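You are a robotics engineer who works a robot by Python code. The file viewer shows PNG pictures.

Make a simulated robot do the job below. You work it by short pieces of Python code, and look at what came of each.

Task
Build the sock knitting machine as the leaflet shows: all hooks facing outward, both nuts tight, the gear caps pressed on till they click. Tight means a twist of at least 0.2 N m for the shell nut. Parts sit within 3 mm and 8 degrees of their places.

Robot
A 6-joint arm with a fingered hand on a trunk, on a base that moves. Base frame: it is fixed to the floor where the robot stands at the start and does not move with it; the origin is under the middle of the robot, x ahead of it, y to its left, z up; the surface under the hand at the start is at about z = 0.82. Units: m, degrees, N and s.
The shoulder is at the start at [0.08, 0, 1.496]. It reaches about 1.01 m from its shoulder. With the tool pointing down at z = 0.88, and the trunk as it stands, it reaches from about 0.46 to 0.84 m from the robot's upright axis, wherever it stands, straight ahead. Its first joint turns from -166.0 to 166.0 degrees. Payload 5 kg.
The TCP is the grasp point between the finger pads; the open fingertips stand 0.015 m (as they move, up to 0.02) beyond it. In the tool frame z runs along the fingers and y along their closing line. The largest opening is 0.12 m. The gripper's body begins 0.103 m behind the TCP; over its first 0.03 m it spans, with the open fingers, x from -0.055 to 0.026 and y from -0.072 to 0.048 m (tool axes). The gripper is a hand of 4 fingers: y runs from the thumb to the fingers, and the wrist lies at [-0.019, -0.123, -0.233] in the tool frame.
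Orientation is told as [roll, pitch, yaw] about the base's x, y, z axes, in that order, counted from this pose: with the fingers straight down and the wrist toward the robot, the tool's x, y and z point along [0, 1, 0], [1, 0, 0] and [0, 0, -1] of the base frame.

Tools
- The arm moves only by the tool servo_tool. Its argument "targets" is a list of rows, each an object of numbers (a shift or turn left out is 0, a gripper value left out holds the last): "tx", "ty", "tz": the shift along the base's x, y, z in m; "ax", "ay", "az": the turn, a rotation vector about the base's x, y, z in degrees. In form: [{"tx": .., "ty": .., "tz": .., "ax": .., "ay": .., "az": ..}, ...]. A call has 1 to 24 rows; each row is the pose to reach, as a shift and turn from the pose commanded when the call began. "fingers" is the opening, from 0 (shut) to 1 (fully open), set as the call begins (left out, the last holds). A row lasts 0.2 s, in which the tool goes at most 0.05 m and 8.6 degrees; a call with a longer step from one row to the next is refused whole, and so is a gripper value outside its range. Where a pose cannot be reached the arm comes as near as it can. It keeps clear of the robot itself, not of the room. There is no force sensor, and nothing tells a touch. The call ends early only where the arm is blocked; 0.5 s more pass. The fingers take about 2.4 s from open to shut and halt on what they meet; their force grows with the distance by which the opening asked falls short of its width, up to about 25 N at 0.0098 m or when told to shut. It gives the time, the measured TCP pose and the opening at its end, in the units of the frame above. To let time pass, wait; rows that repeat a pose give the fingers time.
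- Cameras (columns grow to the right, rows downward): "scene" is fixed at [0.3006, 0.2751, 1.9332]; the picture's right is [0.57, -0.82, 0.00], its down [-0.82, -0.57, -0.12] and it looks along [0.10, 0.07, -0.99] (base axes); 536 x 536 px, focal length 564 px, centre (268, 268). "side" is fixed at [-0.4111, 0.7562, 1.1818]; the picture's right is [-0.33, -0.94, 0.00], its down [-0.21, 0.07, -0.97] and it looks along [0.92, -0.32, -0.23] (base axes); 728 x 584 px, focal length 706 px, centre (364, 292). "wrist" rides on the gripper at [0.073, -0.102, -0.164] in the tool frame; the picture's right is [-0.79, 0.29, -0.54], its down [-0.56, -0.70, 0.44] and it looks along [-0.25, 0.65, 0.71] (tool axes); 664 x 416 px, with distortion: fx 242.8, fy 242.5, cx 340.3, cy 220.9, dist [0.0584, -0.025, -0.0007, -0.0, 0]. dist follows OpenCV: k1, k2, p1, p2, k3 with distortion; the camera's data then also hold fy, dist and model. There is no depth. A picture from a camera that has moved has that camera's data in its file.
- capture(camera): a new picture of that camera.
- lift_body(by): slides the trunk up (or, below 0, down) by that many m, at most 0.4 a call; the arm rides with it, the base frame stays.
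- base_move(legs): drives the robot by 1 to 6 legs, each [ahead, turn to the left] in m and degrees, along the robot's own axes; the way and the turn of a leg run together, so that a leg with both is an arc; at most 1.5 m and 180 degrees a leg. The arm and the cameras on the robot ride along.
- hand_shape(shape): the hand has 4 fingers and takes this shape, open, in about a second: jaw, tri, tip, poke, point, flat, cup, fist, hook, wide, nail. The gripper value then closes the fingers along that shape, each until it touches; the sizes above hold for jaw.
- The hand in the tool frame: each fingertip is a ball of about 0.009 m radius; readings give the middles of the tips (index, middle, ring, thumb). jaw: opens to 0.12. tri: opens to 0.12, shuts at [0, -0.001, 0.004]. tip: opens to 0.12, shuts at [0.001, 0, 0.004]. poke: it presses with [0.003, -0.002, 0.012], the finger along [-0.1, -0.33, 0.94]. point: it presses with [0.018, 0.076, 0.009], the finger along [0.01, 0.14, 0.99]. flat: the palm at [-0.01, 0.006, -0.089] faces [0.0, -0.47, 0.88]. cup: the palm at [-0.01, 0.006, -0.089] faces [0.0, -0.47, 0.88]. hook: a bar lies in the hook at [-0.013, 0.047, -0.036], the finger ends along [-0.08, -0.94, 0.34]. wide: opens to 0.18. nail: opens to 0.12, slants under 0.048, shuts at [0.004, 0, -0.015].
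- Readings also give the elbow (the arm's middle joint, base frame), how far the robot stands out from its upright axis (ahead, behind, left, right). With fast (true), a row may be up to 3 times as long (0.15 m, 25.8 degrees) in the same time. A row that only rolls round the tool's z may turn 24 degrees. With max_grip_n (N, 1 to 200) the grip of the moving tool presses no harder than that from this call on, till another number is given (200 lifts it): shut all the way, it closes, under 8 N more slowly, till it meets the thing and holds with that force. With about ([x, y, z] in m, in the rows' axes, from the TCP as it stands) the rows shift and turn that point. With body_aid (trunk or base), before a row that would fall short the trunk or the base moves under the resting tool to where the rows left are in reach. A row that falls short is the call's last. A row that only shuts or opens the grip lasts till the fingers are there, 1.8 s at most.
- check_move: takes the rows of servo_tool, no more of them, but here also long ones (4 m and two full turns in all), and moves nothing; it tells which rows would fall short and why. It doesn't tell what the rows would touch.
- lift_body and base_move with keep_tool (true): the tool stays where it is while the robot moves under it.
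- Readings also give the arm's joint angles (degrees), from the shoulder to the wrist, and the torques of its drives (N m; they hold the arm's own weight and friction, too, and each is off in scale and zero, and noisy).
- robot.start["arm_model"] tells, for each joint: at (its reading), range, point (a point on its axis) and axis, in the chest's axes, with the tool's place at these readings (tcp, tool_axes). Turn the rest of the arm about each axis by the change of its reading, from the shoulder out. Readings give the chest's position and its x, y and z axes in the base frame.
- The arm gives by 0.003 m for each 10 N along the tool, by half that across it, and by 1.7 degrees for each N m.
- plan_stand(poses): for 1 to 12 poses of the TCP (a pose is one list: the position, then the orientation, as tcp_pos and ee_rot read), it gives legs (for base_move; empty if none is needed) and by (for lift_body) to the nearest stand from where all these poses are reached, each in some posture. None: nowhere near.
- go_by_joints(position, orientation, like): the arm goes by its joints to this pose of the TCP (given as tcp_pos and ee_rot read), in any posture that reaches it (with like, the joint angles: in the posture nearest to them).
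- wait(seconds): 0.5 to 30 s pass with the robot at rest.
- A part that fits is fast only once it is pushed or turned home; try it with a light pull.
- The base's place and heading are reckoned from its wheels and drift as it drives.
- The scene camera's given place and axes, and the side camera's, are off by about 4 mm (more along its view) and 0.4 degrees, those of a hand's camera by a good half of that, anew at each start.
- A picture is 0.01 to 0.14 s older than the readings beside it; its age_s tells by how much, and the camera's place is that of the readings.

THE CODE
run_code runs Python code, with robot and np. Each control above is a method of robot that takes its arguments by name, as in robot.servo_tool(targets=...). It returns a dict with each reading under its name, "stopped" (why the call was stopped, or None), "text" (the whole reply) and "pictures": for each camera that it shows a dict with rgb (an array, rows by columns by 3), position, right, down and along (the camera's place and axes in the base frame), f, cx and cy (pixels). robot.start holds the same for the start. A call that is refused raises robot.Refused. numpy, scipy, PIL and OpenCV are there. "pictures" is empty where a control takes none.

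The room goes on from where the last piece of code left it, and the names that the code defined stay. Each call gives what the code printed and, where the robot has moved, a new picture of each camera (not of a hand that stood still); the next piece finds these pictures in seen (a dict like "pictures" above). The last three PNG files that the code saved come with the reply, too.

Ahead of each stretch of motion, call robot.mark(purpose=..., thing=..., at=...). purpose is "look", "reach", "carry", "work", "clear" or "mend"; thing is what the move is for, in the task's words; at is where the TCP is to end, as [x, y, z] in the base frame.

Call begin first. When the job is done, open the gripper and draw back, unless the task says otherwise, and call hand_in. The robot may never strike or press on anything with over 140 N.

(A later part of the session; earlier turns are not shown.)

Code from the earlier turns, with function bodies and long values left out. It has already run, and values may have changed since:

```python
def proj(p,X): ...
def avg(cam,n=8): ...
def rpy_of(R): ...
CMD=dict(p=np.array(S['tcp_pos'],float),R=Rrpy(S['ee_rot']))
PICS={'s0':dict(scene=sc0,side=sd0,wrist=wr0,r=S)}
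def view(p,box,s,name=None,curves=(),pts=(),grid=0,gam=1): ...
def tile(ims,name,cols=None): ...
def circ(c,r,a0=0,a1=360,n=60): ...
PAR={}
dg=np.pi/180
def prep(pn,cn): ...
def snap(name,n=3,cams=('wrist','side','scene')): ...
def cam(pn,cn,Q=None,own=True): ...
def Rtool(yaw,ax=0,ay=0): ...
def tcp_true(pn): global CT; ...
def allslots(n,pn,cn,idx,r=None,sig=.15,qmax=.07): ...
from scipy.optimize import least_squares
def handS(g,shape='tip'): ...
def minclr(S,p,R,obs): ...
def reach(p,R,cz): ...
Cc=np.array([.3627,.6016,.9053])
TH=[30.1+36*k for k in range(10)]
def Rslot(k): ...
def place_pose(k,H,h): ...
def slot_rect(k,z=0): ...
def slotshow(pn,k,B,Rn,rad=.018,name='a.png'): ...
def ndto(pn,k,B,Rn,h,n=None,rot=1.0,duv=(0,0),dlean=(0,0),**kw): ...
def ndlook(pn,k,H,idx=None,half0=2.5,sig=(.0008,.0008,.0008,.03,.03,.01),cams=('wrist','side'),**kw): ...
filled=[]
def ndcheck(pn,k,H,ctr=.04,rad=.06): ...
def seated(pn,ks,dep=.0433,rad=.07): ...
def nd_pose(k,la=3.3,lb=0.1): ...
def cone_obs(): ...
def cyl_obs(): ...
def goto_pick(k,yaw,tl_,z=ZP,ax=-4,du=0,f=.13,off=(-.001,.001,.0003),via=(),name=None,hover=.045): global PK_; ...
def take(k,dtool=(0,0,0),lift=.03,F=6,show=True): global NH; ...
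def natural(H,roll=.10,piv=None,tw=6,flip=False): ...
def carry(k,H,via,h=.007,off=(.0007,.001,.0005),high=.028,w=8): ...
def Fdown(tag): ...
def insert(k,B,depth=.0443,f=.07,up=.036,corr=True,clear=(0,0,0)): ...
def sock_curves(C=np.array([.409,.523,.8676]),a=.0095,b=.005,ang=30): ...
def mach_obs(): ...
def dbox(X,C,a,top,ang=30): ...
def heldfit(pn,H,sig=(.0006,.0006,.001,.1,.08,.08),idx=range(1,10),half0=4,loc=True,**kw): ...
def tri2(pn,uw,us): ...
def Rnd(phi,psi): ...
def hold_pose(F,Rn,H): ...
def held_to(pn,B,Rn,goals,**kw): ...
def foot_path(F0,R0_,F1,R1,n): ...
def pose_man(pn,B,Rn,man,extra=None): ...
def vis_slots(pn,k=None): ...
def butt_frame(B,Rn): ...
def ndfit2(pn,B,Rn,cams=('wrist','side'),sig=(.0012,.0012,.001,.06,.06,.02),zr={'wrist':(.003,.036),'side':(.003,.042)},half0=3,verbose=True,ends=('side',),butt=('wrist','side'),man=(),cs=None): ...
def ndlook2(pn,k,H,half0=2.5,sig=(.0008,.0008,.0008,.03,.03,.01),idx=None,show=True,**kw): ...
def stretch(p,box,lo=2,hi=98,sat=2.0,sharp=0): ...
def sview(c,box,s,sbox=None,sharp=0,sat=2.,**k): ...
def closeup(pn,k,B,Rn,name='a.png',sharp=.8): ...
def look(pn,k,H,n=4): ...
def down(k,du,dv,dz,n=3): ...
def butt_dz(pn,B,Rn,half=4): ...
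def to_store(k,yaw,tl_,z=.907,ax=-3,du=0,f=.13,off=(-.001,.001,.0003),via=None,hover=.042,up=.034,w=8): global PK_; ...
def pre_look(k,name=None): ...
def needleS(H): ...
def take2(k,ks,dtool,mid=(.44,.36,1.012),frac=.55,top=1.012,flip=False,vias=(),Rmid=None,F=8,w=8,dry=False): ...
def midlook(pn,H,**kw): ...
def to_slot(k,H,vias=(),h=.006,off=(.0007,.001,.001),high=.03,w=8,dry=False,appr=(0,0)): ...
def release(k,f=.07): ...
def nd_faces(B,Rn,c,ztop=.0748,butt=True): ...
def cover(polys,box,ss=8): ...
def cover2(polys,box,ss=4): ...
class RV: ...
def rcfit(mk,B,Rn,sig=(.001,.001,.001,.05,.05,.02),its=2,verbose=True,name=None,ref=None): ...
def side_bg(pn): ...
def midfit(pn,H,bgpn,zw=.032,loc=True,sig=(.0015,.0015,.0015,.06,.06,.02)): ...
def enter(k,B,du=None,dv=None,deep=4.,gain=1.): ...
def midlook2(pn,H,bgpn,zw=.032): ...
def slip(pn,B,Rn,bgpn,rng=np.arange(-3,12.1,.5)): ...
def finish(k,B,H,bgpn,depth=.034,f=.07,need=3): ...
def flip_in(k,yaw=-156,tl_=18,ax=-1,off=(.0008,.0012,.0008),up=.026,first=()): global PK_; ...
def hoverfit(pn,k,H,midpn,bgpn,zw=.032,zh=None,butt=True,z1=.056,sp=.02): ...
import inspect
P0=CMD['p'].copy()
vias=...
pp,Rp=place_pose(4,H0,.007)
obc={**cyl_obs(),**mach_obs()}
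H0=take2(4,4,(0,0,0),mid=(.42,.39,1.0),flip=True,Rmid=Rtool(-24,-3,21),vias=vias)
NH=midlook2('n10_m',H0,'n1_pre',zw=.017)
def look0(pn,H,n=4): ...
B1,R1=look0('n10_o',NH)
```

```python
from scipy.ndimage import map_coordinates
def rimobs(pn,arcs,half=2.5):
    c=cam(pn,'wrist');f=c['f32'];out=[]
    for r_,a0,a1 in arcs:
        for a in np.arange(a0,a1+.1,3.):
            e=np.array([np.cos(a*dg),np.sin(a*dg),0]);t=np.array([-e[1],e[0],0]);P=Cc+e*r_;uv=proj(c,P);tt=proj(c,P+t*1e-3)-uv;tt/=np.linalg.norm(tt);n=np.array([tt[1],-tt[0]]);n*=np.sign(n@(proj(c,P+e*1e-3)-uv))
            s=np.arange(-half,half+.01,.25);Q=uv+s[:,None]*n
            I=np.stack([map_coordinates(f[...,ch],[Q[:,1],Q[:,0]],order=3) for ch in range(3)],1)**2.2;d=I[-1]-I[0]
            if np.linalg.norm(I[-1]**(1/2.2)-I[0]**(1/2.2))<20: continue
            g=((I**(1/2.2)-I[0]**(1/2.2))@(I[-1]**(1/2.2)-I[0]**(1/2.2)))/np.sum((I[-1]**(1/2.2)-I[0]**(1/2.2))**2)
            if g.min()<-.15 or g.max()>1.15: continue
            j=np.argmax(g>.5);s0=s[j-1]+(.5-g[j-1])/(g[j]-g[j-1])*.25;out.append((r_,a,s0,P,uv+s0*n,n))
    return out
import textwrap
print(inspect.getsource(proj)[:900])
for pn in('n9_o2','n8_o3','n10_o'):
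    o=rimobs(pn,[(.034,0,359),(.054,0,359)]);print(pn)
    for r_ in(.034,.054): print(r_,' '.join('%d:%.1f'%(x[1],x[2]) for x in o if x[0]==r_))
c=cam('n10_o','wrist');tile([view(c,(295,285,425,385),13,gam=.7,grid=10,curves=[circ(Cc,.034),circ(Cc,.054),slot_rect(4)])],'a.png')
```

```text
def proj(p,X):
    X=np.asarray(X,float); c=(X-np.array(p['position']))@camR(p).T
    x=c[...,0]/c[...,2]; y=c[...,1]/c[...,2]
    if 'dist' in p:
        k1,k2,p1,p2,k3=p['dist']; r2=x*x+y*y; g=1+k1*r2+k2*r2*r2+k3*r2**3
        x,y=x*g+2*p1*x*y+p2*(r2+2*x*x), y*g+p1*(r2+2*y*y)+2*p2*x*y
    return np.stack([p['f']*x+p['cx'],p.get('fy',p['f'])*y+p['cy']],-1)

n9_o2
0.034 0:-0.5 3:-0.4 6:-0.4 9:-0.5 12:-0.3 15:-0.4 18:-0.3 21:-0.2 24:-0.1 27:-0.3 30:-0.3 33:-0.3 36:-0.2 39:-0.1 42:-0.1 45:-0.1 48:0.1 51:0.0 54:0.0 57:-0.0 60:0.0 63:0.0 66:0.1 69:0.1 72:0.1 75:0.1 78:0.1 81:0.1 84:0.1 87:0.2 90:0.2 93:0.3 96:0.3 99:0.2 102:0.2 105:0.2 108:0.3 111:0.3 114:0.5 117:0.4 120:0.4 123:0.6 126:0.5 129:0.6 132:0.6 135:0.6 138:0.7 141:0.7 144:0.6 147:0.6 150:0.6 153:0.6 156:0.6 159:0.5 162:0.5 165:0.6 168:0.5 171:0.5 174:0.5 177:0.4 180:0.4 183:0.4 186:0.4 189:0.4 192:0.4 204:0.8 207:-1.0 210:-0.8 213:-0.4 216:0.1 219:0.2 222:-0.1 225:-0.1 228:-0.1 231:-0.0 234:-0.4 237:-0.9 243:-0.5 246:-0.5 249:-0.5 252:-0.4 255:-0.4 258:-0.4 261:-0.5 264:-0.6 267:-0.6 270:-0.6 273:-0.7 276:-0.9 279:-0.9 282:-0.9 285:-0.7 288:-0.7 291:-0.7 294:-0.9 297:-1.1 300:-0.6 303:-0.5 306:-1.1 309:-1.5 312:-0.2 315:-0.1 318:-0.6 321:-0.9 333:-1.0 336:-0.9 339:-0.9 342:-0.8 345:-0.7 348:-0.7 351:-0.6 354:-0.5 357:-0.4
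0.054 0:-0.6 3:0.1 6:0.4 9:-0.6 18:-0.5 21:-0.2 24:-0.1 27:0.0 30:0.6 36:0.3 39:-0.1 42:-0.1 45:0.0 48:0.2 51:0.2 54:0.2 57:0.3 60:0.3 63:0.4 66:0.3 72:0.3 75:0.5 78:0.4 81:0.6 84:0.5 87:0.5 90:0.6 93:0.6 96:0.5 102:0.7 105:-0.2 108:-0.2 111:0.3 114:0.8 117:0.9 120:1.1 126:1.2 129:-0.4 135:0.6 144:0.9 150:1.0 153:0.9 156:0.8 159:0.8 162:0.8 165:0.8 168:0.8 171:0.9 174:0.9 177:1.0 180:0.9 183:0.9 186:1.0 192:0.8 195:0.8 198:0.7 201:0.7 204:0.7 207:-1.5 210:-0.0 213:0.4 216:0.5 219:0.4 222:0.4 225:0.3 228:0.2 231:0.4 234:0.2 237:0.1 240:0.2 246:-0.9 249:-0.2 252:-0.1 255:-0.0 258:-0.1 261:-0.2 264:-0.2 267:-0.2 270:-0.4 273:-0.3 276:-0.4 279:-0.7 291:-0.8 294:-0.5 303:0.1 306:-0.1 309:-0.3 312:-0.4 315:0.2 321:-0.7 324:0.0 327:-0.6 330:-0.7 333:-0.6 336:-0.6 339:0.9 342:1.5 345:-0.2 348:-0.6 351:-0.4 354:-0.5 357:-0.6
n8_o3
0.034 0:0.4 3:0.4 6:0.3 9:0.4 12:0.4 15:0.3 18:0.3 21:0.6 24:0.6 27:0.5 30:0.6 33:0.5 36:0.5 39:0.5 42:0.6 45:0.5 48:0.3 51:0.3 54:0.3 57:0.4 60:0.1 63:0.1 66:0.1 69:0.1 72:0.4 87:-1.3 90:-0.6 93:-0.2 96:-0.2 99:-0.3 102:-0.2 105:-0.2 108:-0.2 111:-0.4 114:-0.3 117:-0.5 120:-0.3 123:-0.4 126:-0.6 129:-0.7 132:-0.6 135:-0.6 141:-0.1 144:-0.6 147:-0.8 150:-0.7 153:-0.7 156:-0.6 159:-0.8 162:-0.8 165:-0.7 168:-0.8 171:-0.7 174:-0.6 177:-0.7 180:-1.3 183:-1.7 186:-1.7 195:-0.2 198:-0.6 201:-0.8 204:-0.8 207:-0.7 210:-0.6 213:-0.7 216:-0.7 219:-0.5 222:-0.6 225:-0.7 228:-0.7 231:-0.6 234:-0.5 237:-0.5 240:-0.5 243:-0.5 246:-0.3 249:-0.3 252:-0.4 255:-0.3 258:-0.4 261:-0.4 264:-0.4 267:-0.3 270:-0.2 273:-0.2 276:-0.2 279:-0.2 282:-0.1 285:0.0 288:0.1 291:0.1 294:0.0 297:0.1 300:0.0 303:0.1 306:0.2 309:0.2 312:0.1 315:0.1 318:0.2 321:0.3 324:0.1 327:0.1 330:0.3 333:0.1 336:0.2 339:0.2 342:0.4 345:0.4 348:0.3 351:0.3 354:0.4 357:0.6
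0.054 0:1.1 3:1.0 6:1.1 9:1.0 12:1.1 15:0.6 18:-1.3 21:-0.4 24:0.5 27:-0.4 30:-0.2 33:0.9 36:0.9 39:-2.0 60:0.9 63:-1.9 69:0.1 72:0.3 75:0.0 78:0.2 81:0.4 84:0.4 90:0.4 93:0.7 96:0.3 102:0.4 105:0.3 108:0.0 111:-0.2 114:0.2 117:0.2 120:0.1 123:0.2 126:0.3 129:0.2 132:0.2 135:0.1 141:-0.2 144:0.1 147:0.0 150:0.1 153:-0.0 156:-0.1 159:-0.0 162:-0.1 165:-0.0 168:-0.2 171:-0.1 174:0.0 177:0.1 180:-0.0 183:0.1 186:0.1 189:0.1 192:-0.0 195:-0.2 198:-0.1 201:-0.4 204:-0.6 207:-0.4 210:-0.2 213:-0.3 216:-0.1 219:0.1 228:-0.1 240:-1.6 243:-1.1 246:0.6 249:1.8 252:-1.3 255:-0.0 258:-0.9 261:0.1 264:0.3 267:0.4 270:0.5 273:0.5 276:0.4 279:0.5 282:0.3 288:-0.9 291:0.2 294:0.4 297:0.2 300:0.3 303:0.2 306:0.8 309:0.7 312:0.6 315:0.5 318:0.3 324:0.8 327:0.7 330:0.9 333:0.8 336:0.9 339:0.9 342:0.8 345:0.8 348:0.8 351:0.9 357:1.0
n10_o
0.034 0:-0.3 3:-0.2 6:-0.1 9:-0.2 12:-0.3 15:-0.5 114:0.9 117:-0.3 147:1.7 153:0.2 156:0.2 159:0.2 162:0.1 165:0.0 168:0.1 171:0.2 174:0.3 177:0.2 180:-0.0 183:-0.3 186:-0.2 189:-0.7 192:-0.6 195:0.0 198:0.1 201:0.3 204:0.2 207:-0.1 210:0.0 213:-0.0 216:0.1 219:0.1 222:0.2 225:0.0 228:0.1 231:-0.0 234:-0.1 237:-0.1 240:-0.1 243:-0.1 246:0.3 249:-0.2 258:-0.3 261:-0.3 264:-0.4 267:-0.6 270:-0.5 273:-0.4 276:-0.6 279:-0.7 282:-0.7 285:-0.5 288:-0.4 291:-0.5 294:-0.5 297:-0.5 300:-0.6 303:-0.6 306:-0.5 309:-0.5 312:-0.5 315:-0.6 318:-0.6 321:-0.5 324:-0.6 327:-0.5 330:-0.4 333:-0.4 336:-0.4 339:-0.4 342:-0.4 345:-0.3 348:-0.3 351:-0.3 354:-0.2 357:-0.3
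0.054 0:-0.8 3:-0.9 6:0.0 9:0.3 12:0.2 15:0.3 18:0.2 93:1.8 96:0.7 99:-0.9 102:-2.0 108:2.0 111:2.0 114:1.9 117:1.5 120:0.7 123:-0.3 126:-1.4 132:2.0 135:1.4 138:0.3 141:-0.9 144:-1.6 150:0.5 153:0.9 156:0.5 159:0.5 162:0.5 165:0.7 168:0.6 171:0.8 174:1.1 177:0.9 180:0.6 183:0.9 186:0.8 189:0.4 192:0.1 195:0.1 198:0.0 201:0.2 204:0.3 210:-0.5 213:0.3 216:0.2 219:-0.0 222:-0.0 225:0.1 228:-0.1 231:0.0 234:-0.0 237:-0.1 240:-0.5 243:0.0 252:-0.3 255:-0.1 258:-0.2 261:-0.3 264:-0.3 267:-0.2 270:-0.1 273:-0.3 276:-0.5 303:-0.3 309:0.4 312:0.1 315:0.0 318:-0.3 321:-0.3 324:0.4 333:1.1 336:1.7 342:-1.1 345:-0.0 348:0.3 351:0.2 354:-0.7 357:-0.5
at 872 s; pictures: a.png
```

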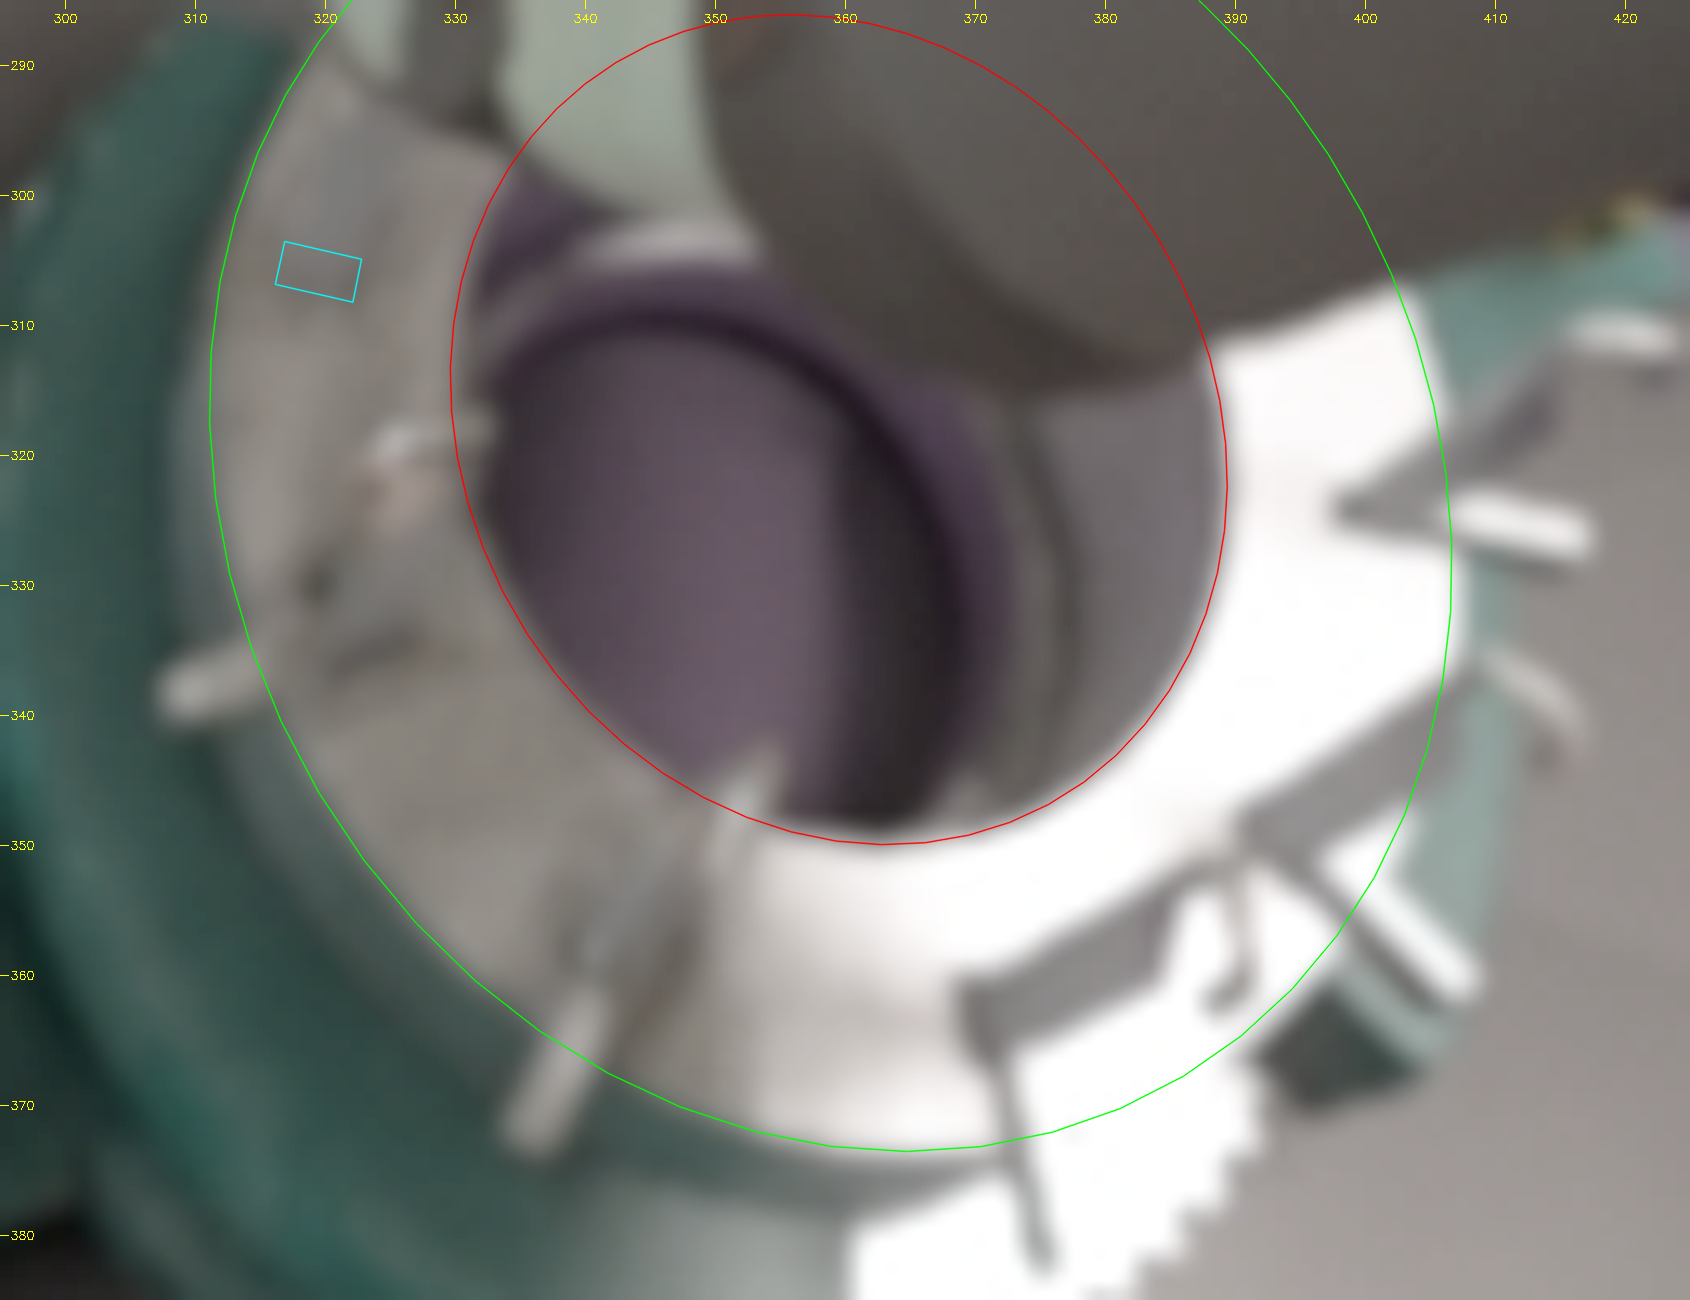

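```python
def rimloc(pn,verbose=True):
    prep(pn,'wrist');c=cam(pn,'wrist');f=c['f32'];O=[]
    for r_,a0,a1,b in[(.034,150,370,-.15),(.054,150,300,.25)]:
        for a in np.arange(a0,a1+.1,3.):
            if r_>.04 and min(abs((a-TH[k]+180)%360-180) for k in filled)<7: continue
            e=np.array([np.cos(a*dg),np.sin(a*dg),0]);t=np.array([-e[1],e[0],0]);P=Cc+e*r_;uv=proj(c,P);tt=proj(c,P+t*1e-3)-uv;tt/=np.linalg.norm(tt);n=np.array([tt[1],-tt[0]]);n*=np.sign(n@(proj(c,P+e*1e-3)-uv))
            s=np.arange(-2.5,2.51,.25);Q=uv+s[:,None]*n-.5;I=np.stack([map_coordinates(f[...,ch],[Q[:,1],Q[:,0]],order=3) for ch in range(3)],1);d=I[-1]-I[0]
            if np.linalg.norm(d)<20: continue
            g=(I-I[0])@d/(d@d)
            if g.min()<-.15 or g.max()>1.15: continue
            j=np.argmax(g>.5);O.append((P,uv+(s[j-1]+(.5-g[j-1])/(g[j]-g[j-1])*.25-b*min(1,np.linalg.norm(d)/200))*n,n))
    P,U,N=[np.array(x) for x in zip(*O)];x0=PAR['w_'+pn].copy()
    def res(x):
        PAR['w_'+pn]=np.r_[x*1e-3,0,0,0];return np.r_[((proj(cam(pn,'wrist'),P)-U)*N).sum(1)/.5,x/.9]
    s=least_squares(res,x0[:3]*1e3,loss='soft_l1',f_scale=.6);r=res(s.x);p,R=tcp_true(pn);print('rim',len(P),np.round(s.x,2),round(float(np.median(abs(r[:-3]))*.5),2),'true-cmd',np.round((p-PICS[pn]['cmd'][0])*1e3,1))
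def scol(pn,r0=366,r1=373,c0=264,c1=277):
    f=cam(pn,'side')['f32'].mean(2)[r0:r1,c0:c1].mean(0);print(np.round(f))
rimloc('n10_o');B1,R1,NH1=hoverfit('n10_o',4,NH,'n10_m','n10_m',zw=.017)
down(4,.4,-1.5,4.0,3)
look0('n10_o2',NH1);rimloc('n10_o2');B2,R2,NH2=hoverfit('n10_o2',4,NH1,'n10_m','n10_m',zw=.017)
```

```text
rim 104 [-0.26  0.07  0.33] 0.11 true-cmd [-0.5 -1.7 -2.1]
hf [0.1 0.6 1.4] [ 0.   0.   0.7 -0.8] foot moved [1.12 0.63 1.41] rms [0.9, 9.9]
in hand: foot [-24.8  -1.3  73.8] axis [ 0.373  0.013 -0.928] hook [ 0.917 -0.154  0.367]
foot-slot (u,v,z) [0.54 1.62 6.32] lean u,v [-0.5 -0.2] twist 0.4
true-cmd [ 0.7 -0.7 -0.2]
rim 100 [-0.66  1.18 -0.08] 0.14 true-cmd [ 0.2 -1.6 -1. ]
hf [ 0.1  0.3 -0.1] [-0.2  0.9  0.8 -2.6] foot moved [ 2.3   0.12 -0.09] rms [1.0, 9.4]
in hand: foot [-22.8  -1.7  74.7] axis [ 0.346  0.015 -0.938] hook [ 0.926 -0.168  0.339]
foot-slot (u,v,z) [ 2.71 -0.15  3.33] lean u,v [-2.3  0.1] twist 1.1
at 873 s; pictures: scene, wrist, side, a.png
```

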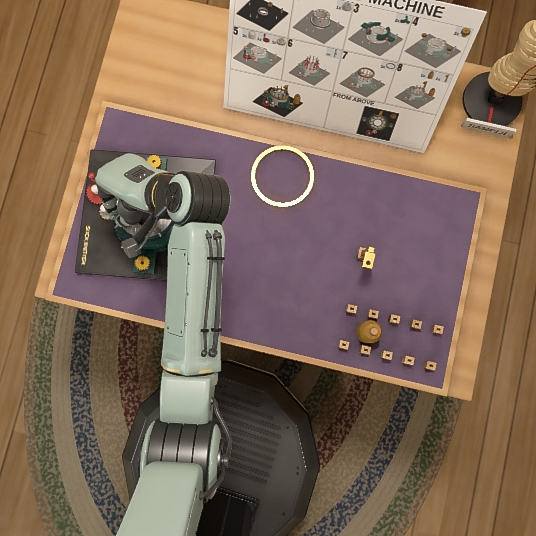

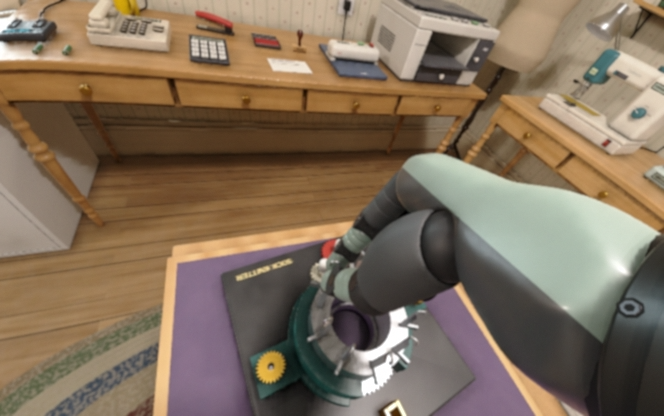

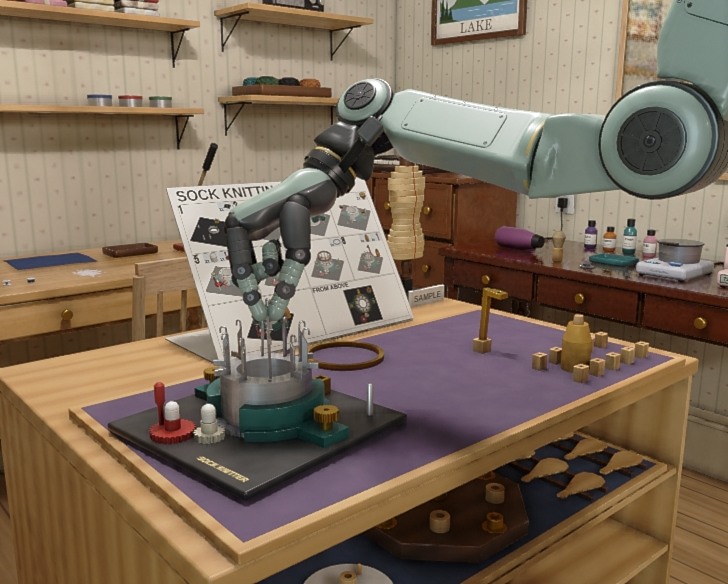

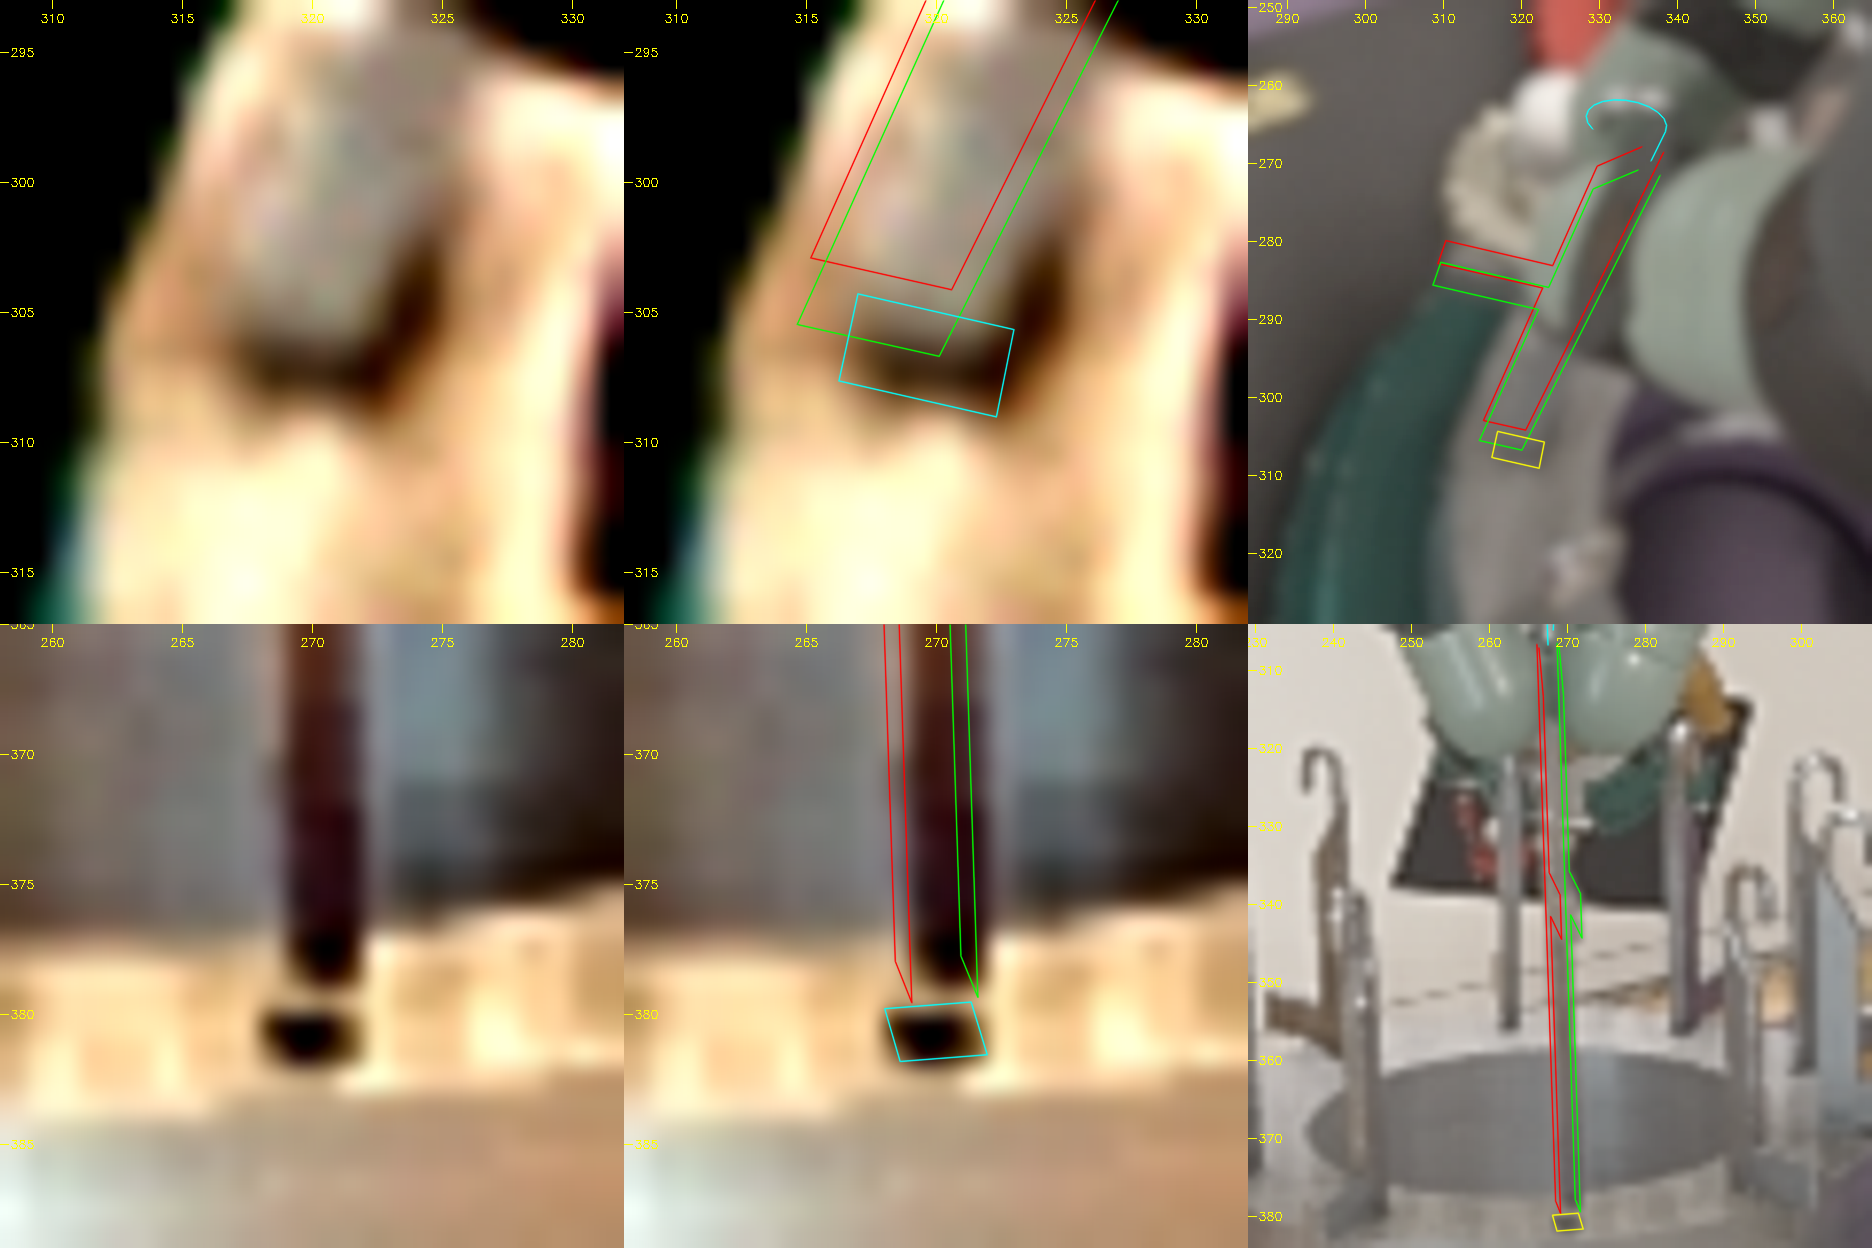

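```python
B2,R2,NH2=hoverfit('n10_o2',4,NH,'n10_m','n10_m',zw=.017,sp=.0005)
tile([sview(cam(pn,'wrist'),(305,275,335,315),18,(312,280,330,310),grid=5,sharp=.5,sat=1.2) for pn in('n10_m','n10_o','n10_o2')],'b.png',3)
```

```text
hf [0.1 1.3 0.9] [-0.7  0.   0.4 -0. ] foot moved [0.09 0.48 0.89] rms [1.0, 11.0]
in hand: foot [-25.9  -1.   73.9] axis [ 0.384 -0.001 -0.923] hook [ 0.913 -0.148  0.38 ]
foot-slot (u,v,z) [-0.6  -0.43  2.87] lean u,v [0.1 0.6] twist -0.0
at 873 s; pictures: a.png, b.png
```

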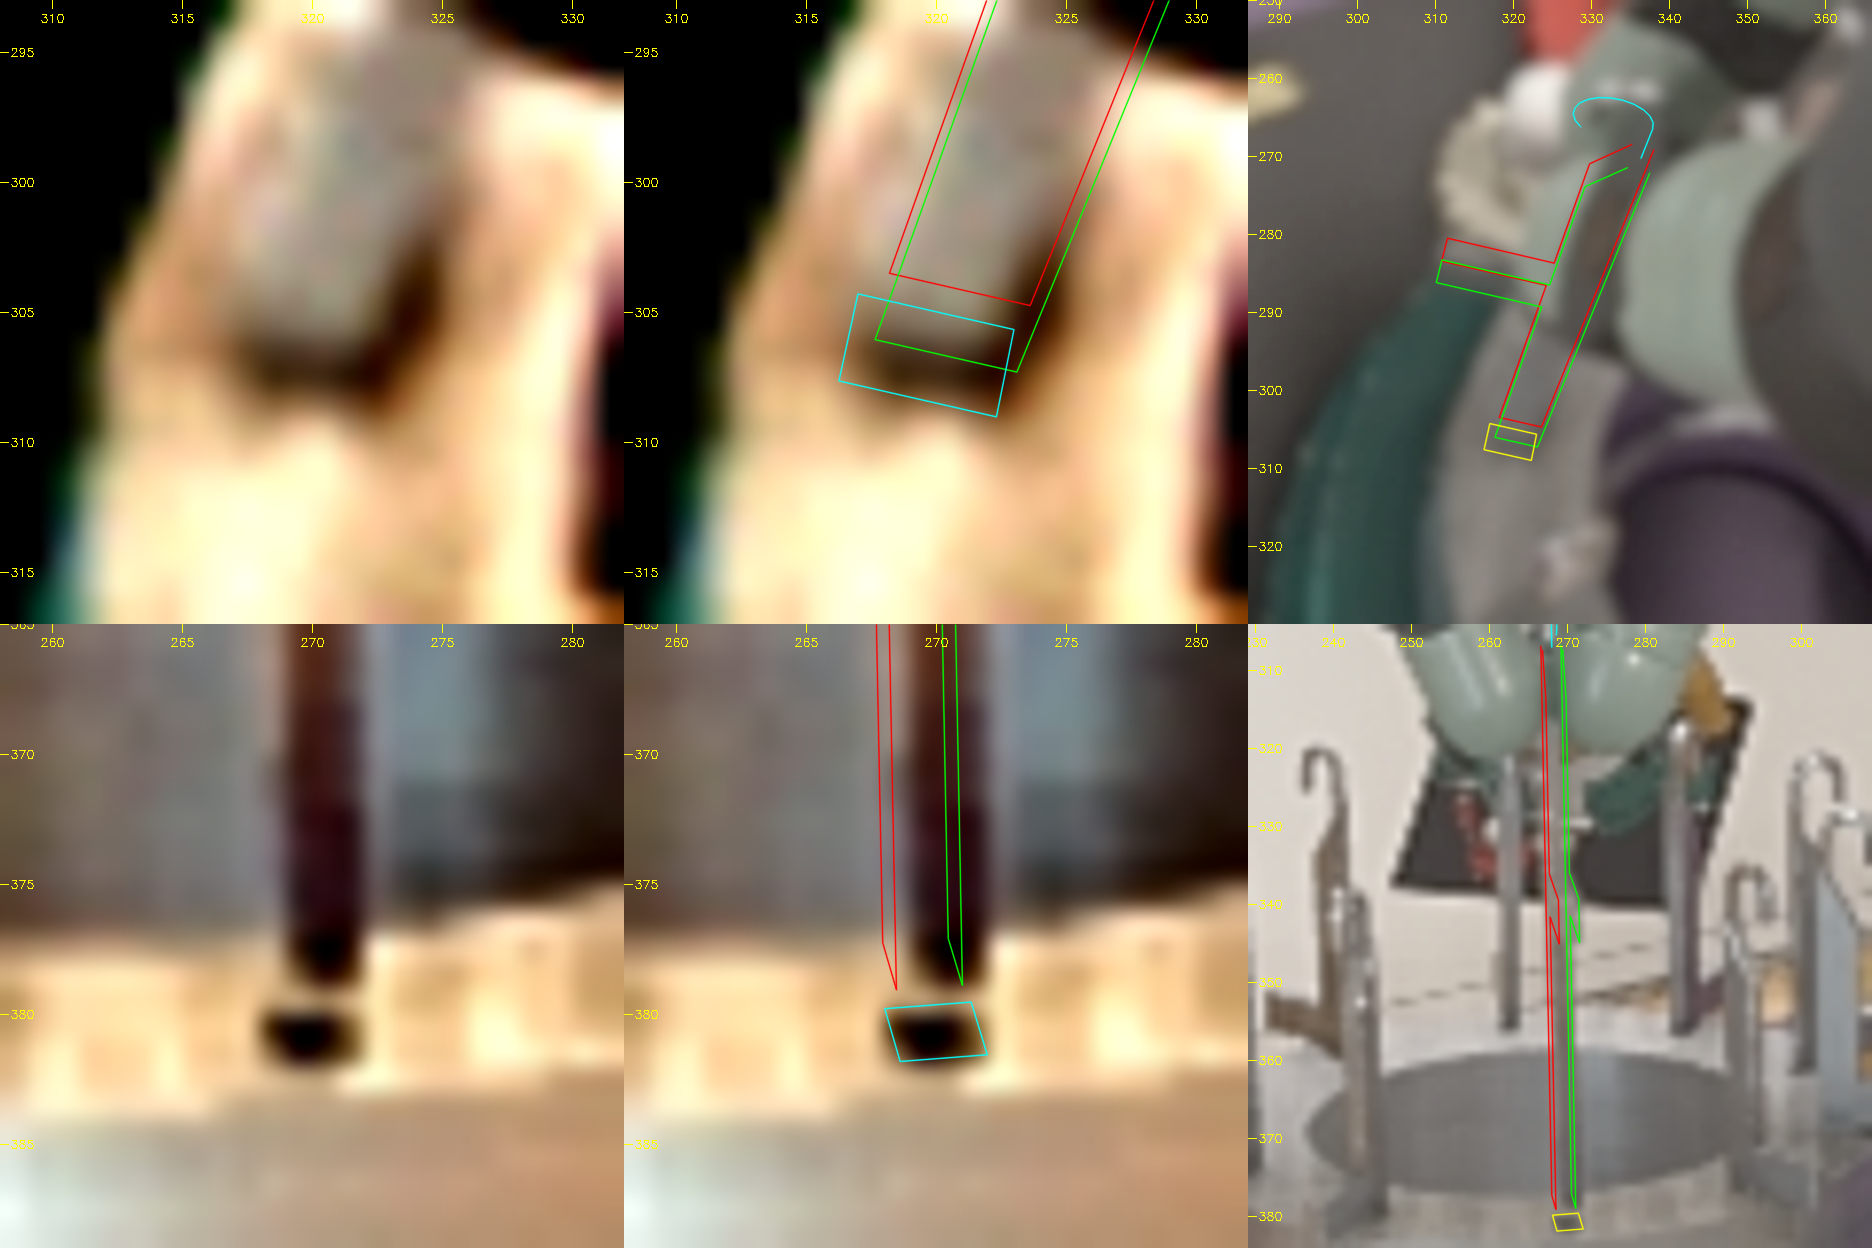

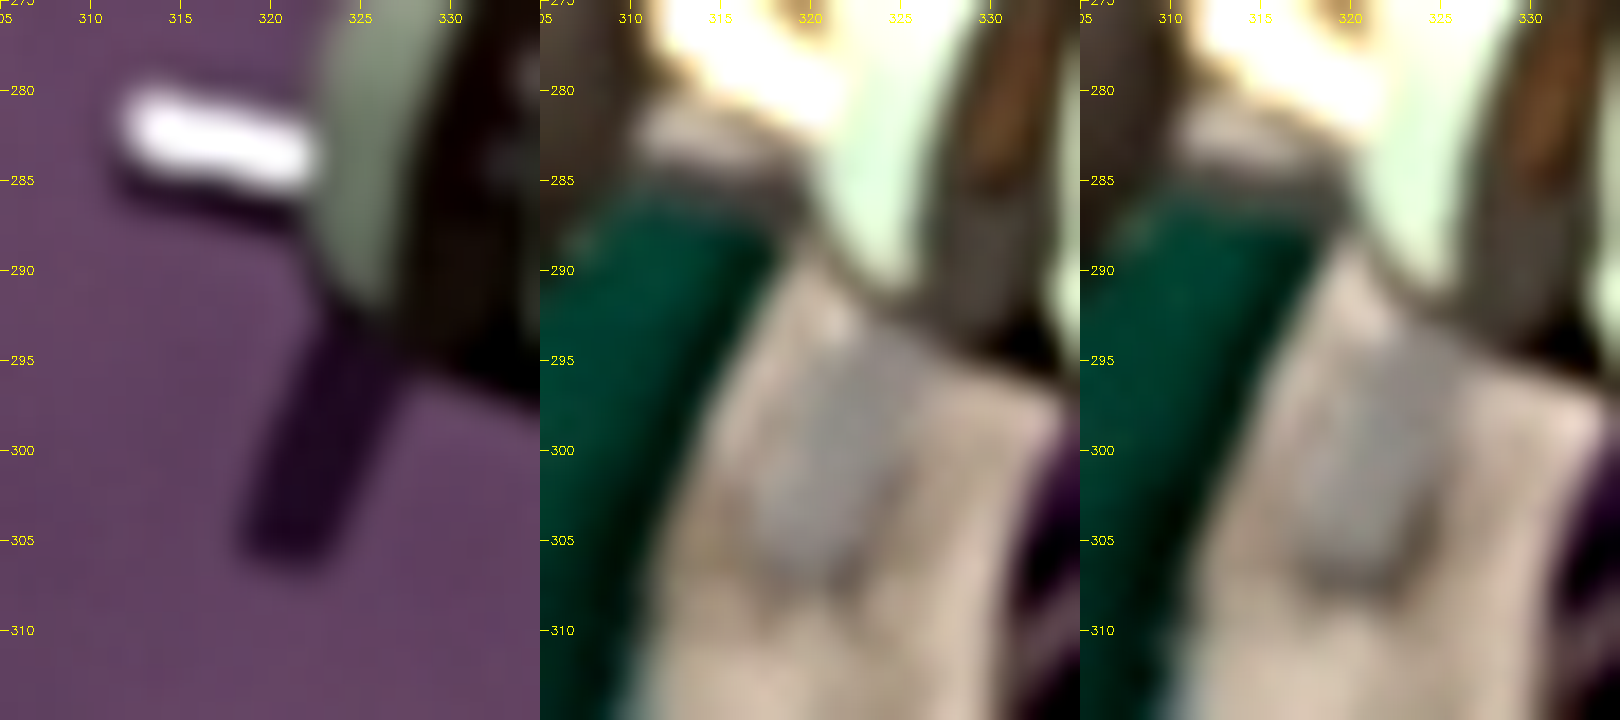

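```python
down(4,-.25,-.85,1.7,1)
NHc=(NH2[0]+np.array([.0008,0,.0003]),NH2[1])
B3,R3=look0('n10_o3',NHc);rimloc('n10_o3');p,R=tcp_true('n10_o3');B3,R3=p+R@NHc[0],R@NHc[1];closeup('n10_o3',4,B3,R3)
print(PICS['n10_o2']['r']['tcp_pos'],PICS['n10_o3']['r']['tcp_pos'],PICS['n10_o2']['r']['joint angles'],PICS['n10_o3']['r']['joint angles'])
```

```text
true-cmd [ 0.4 -0.9 -1.8]
rim 102 [-0.18  1.01 -0.24] 0.1 true-cmd [ 0.4 -1.9 -2.3]
foot-slot (u,v,z) [-0.24 -1.2  -0.14] lean u,v [0.1 0.6] twist 0.0
[0.321, 0.6075, 0.986] [0.3229, 0.6084, 0.9841] [-14.7, 12.8, 0.0, 87.6, 40.0, -84.6, -34.1] [-14.7, 13.0, 0.0, 87.0, 40.0, -84.2, -34.4]
at 873 s; pictures: scene, wrist, side, a.png
```

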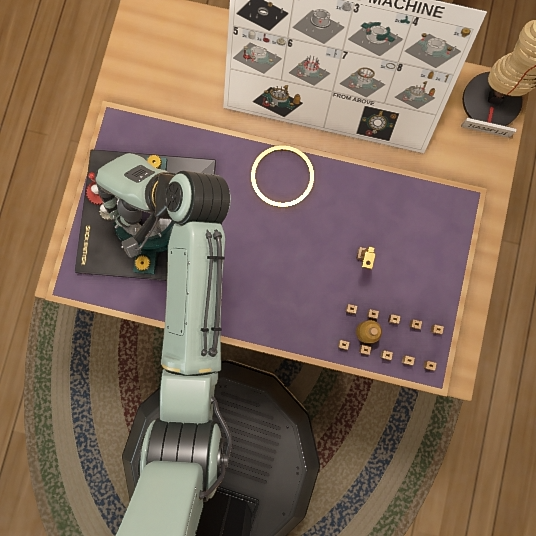

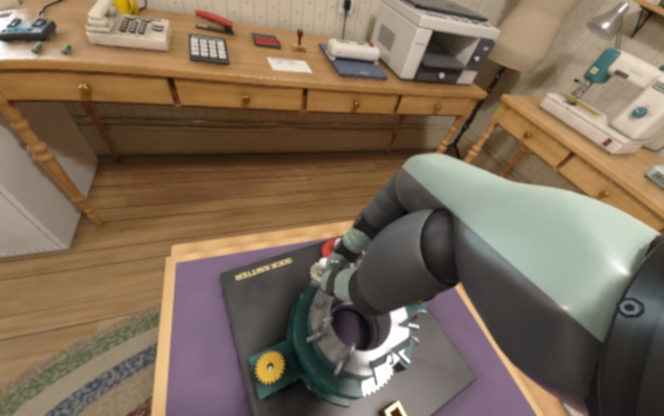

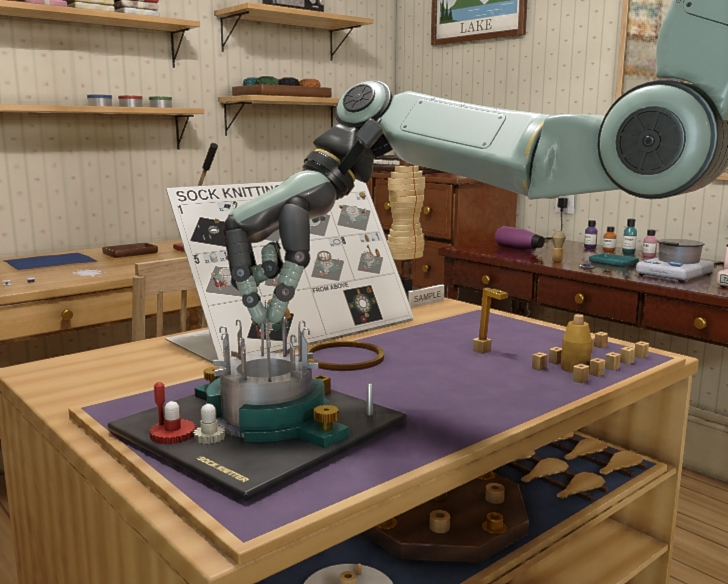

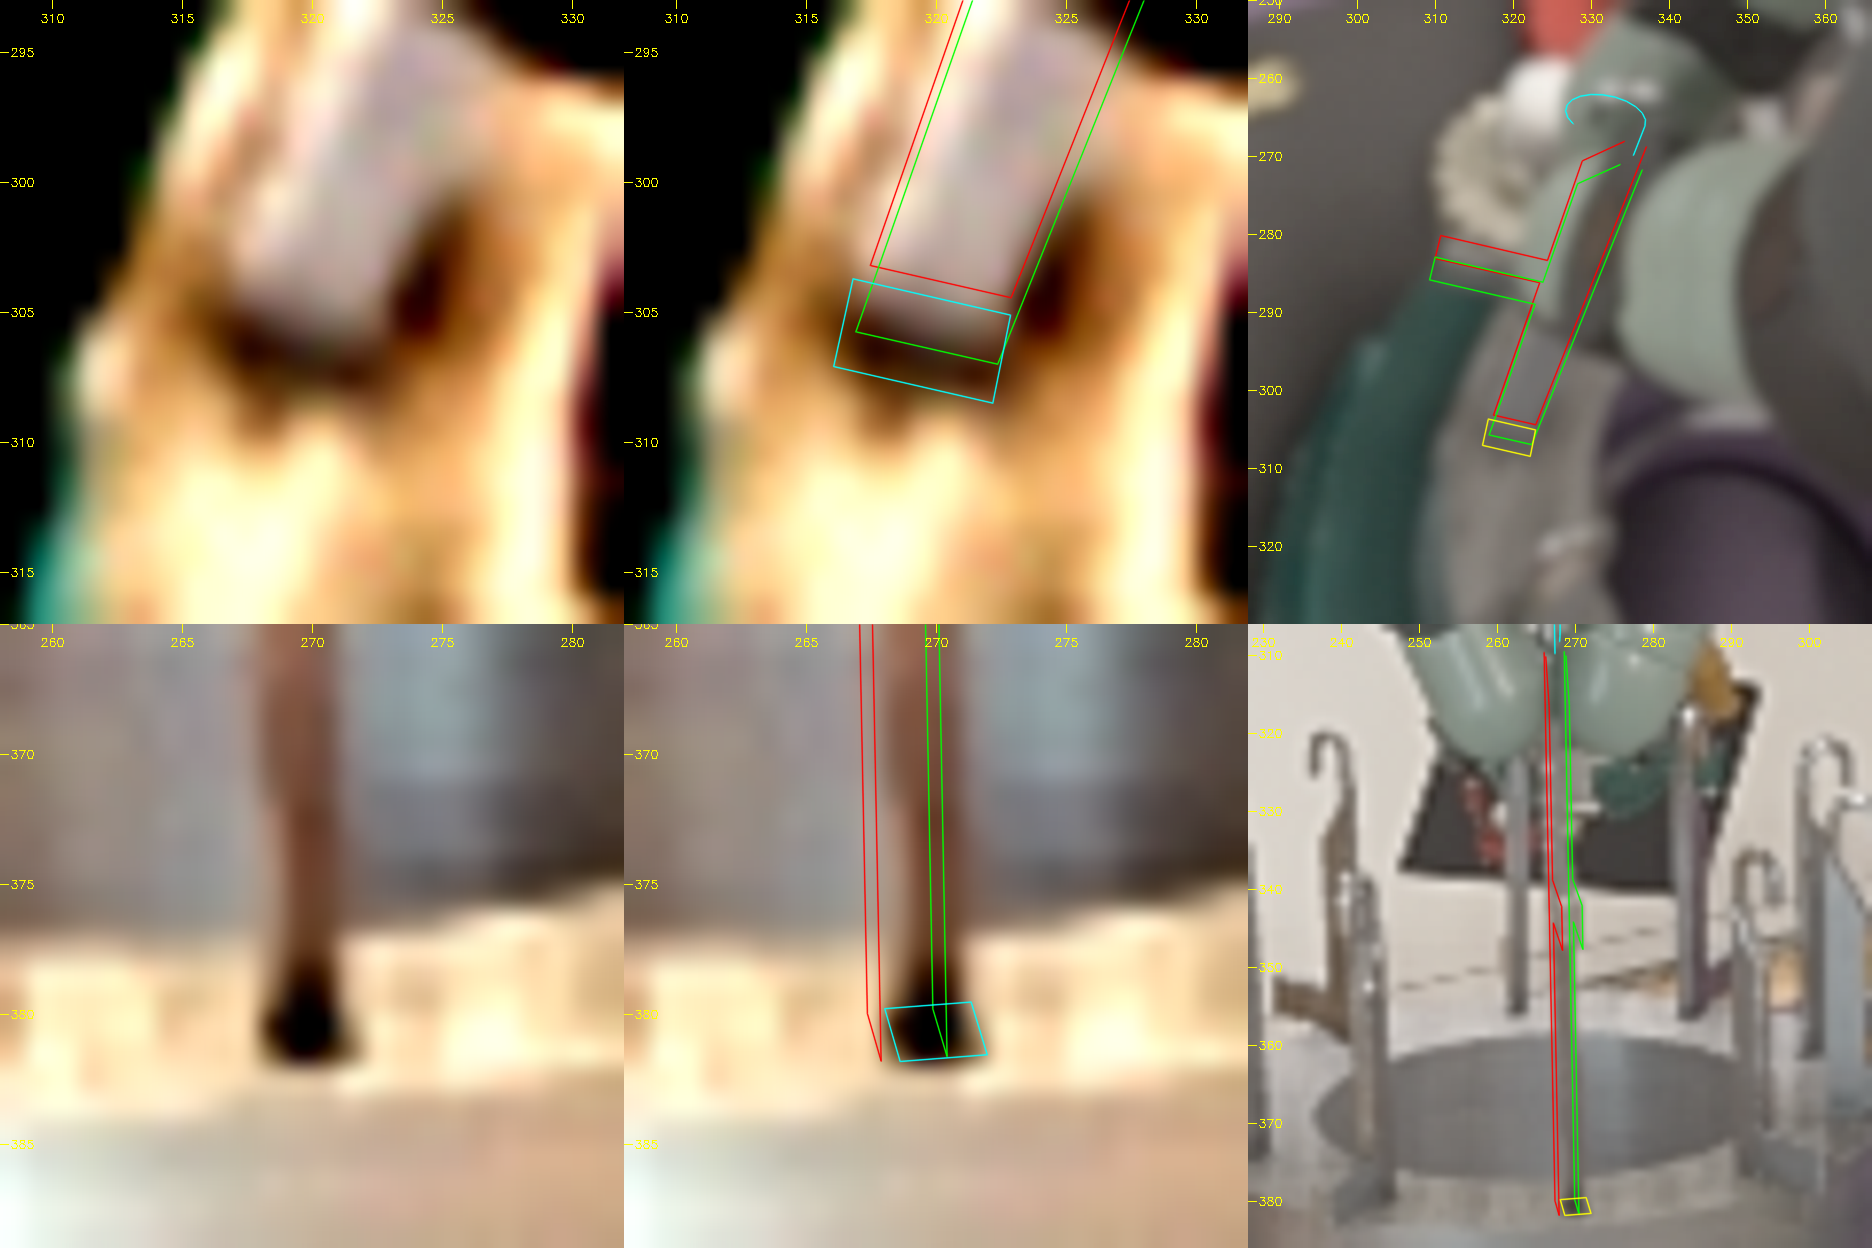

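```python
print(Fdown('before'))
down(4,0,0,4.2,3);print(Fdown(''))
B4,R4=look0('n10_i',NHc,3);closeup('n10_i',4,B4,R4)
tile([view(cam(pn,'wrist'),(300,250,350,300),14,gam=.7,grid=10) for pn in('n10_o3','n10_i')],'b.png')
```

```text
before t 873.4 yaw 76 F [0.1 0.8 0. ] Tz 0.18 w 0.0001 [[4.1, 8.1, 4.7], [1.5, -9.6, 2.9]] err [-1.3  0.3  1.1]
-0.037020303940817685
 t 874.3 yaw 76 F [-0.4  1.2  0.5] Tz 0.16 w 0.0001 [[4.1, 8.1, 4.7], [1.5, -9.6, 2.9]] err [-0.7  0.2  0.5]
0.6084756978170831
true-cmd [ 1.3 -1.1 -1. ]
foot-slot (u,v,z) [-0.99 -1.87 -2.94] lean u,v [0.1 0.4] twist -0.1
at 874 s; pictures: scene, wrist, side, a.png, b.png
```

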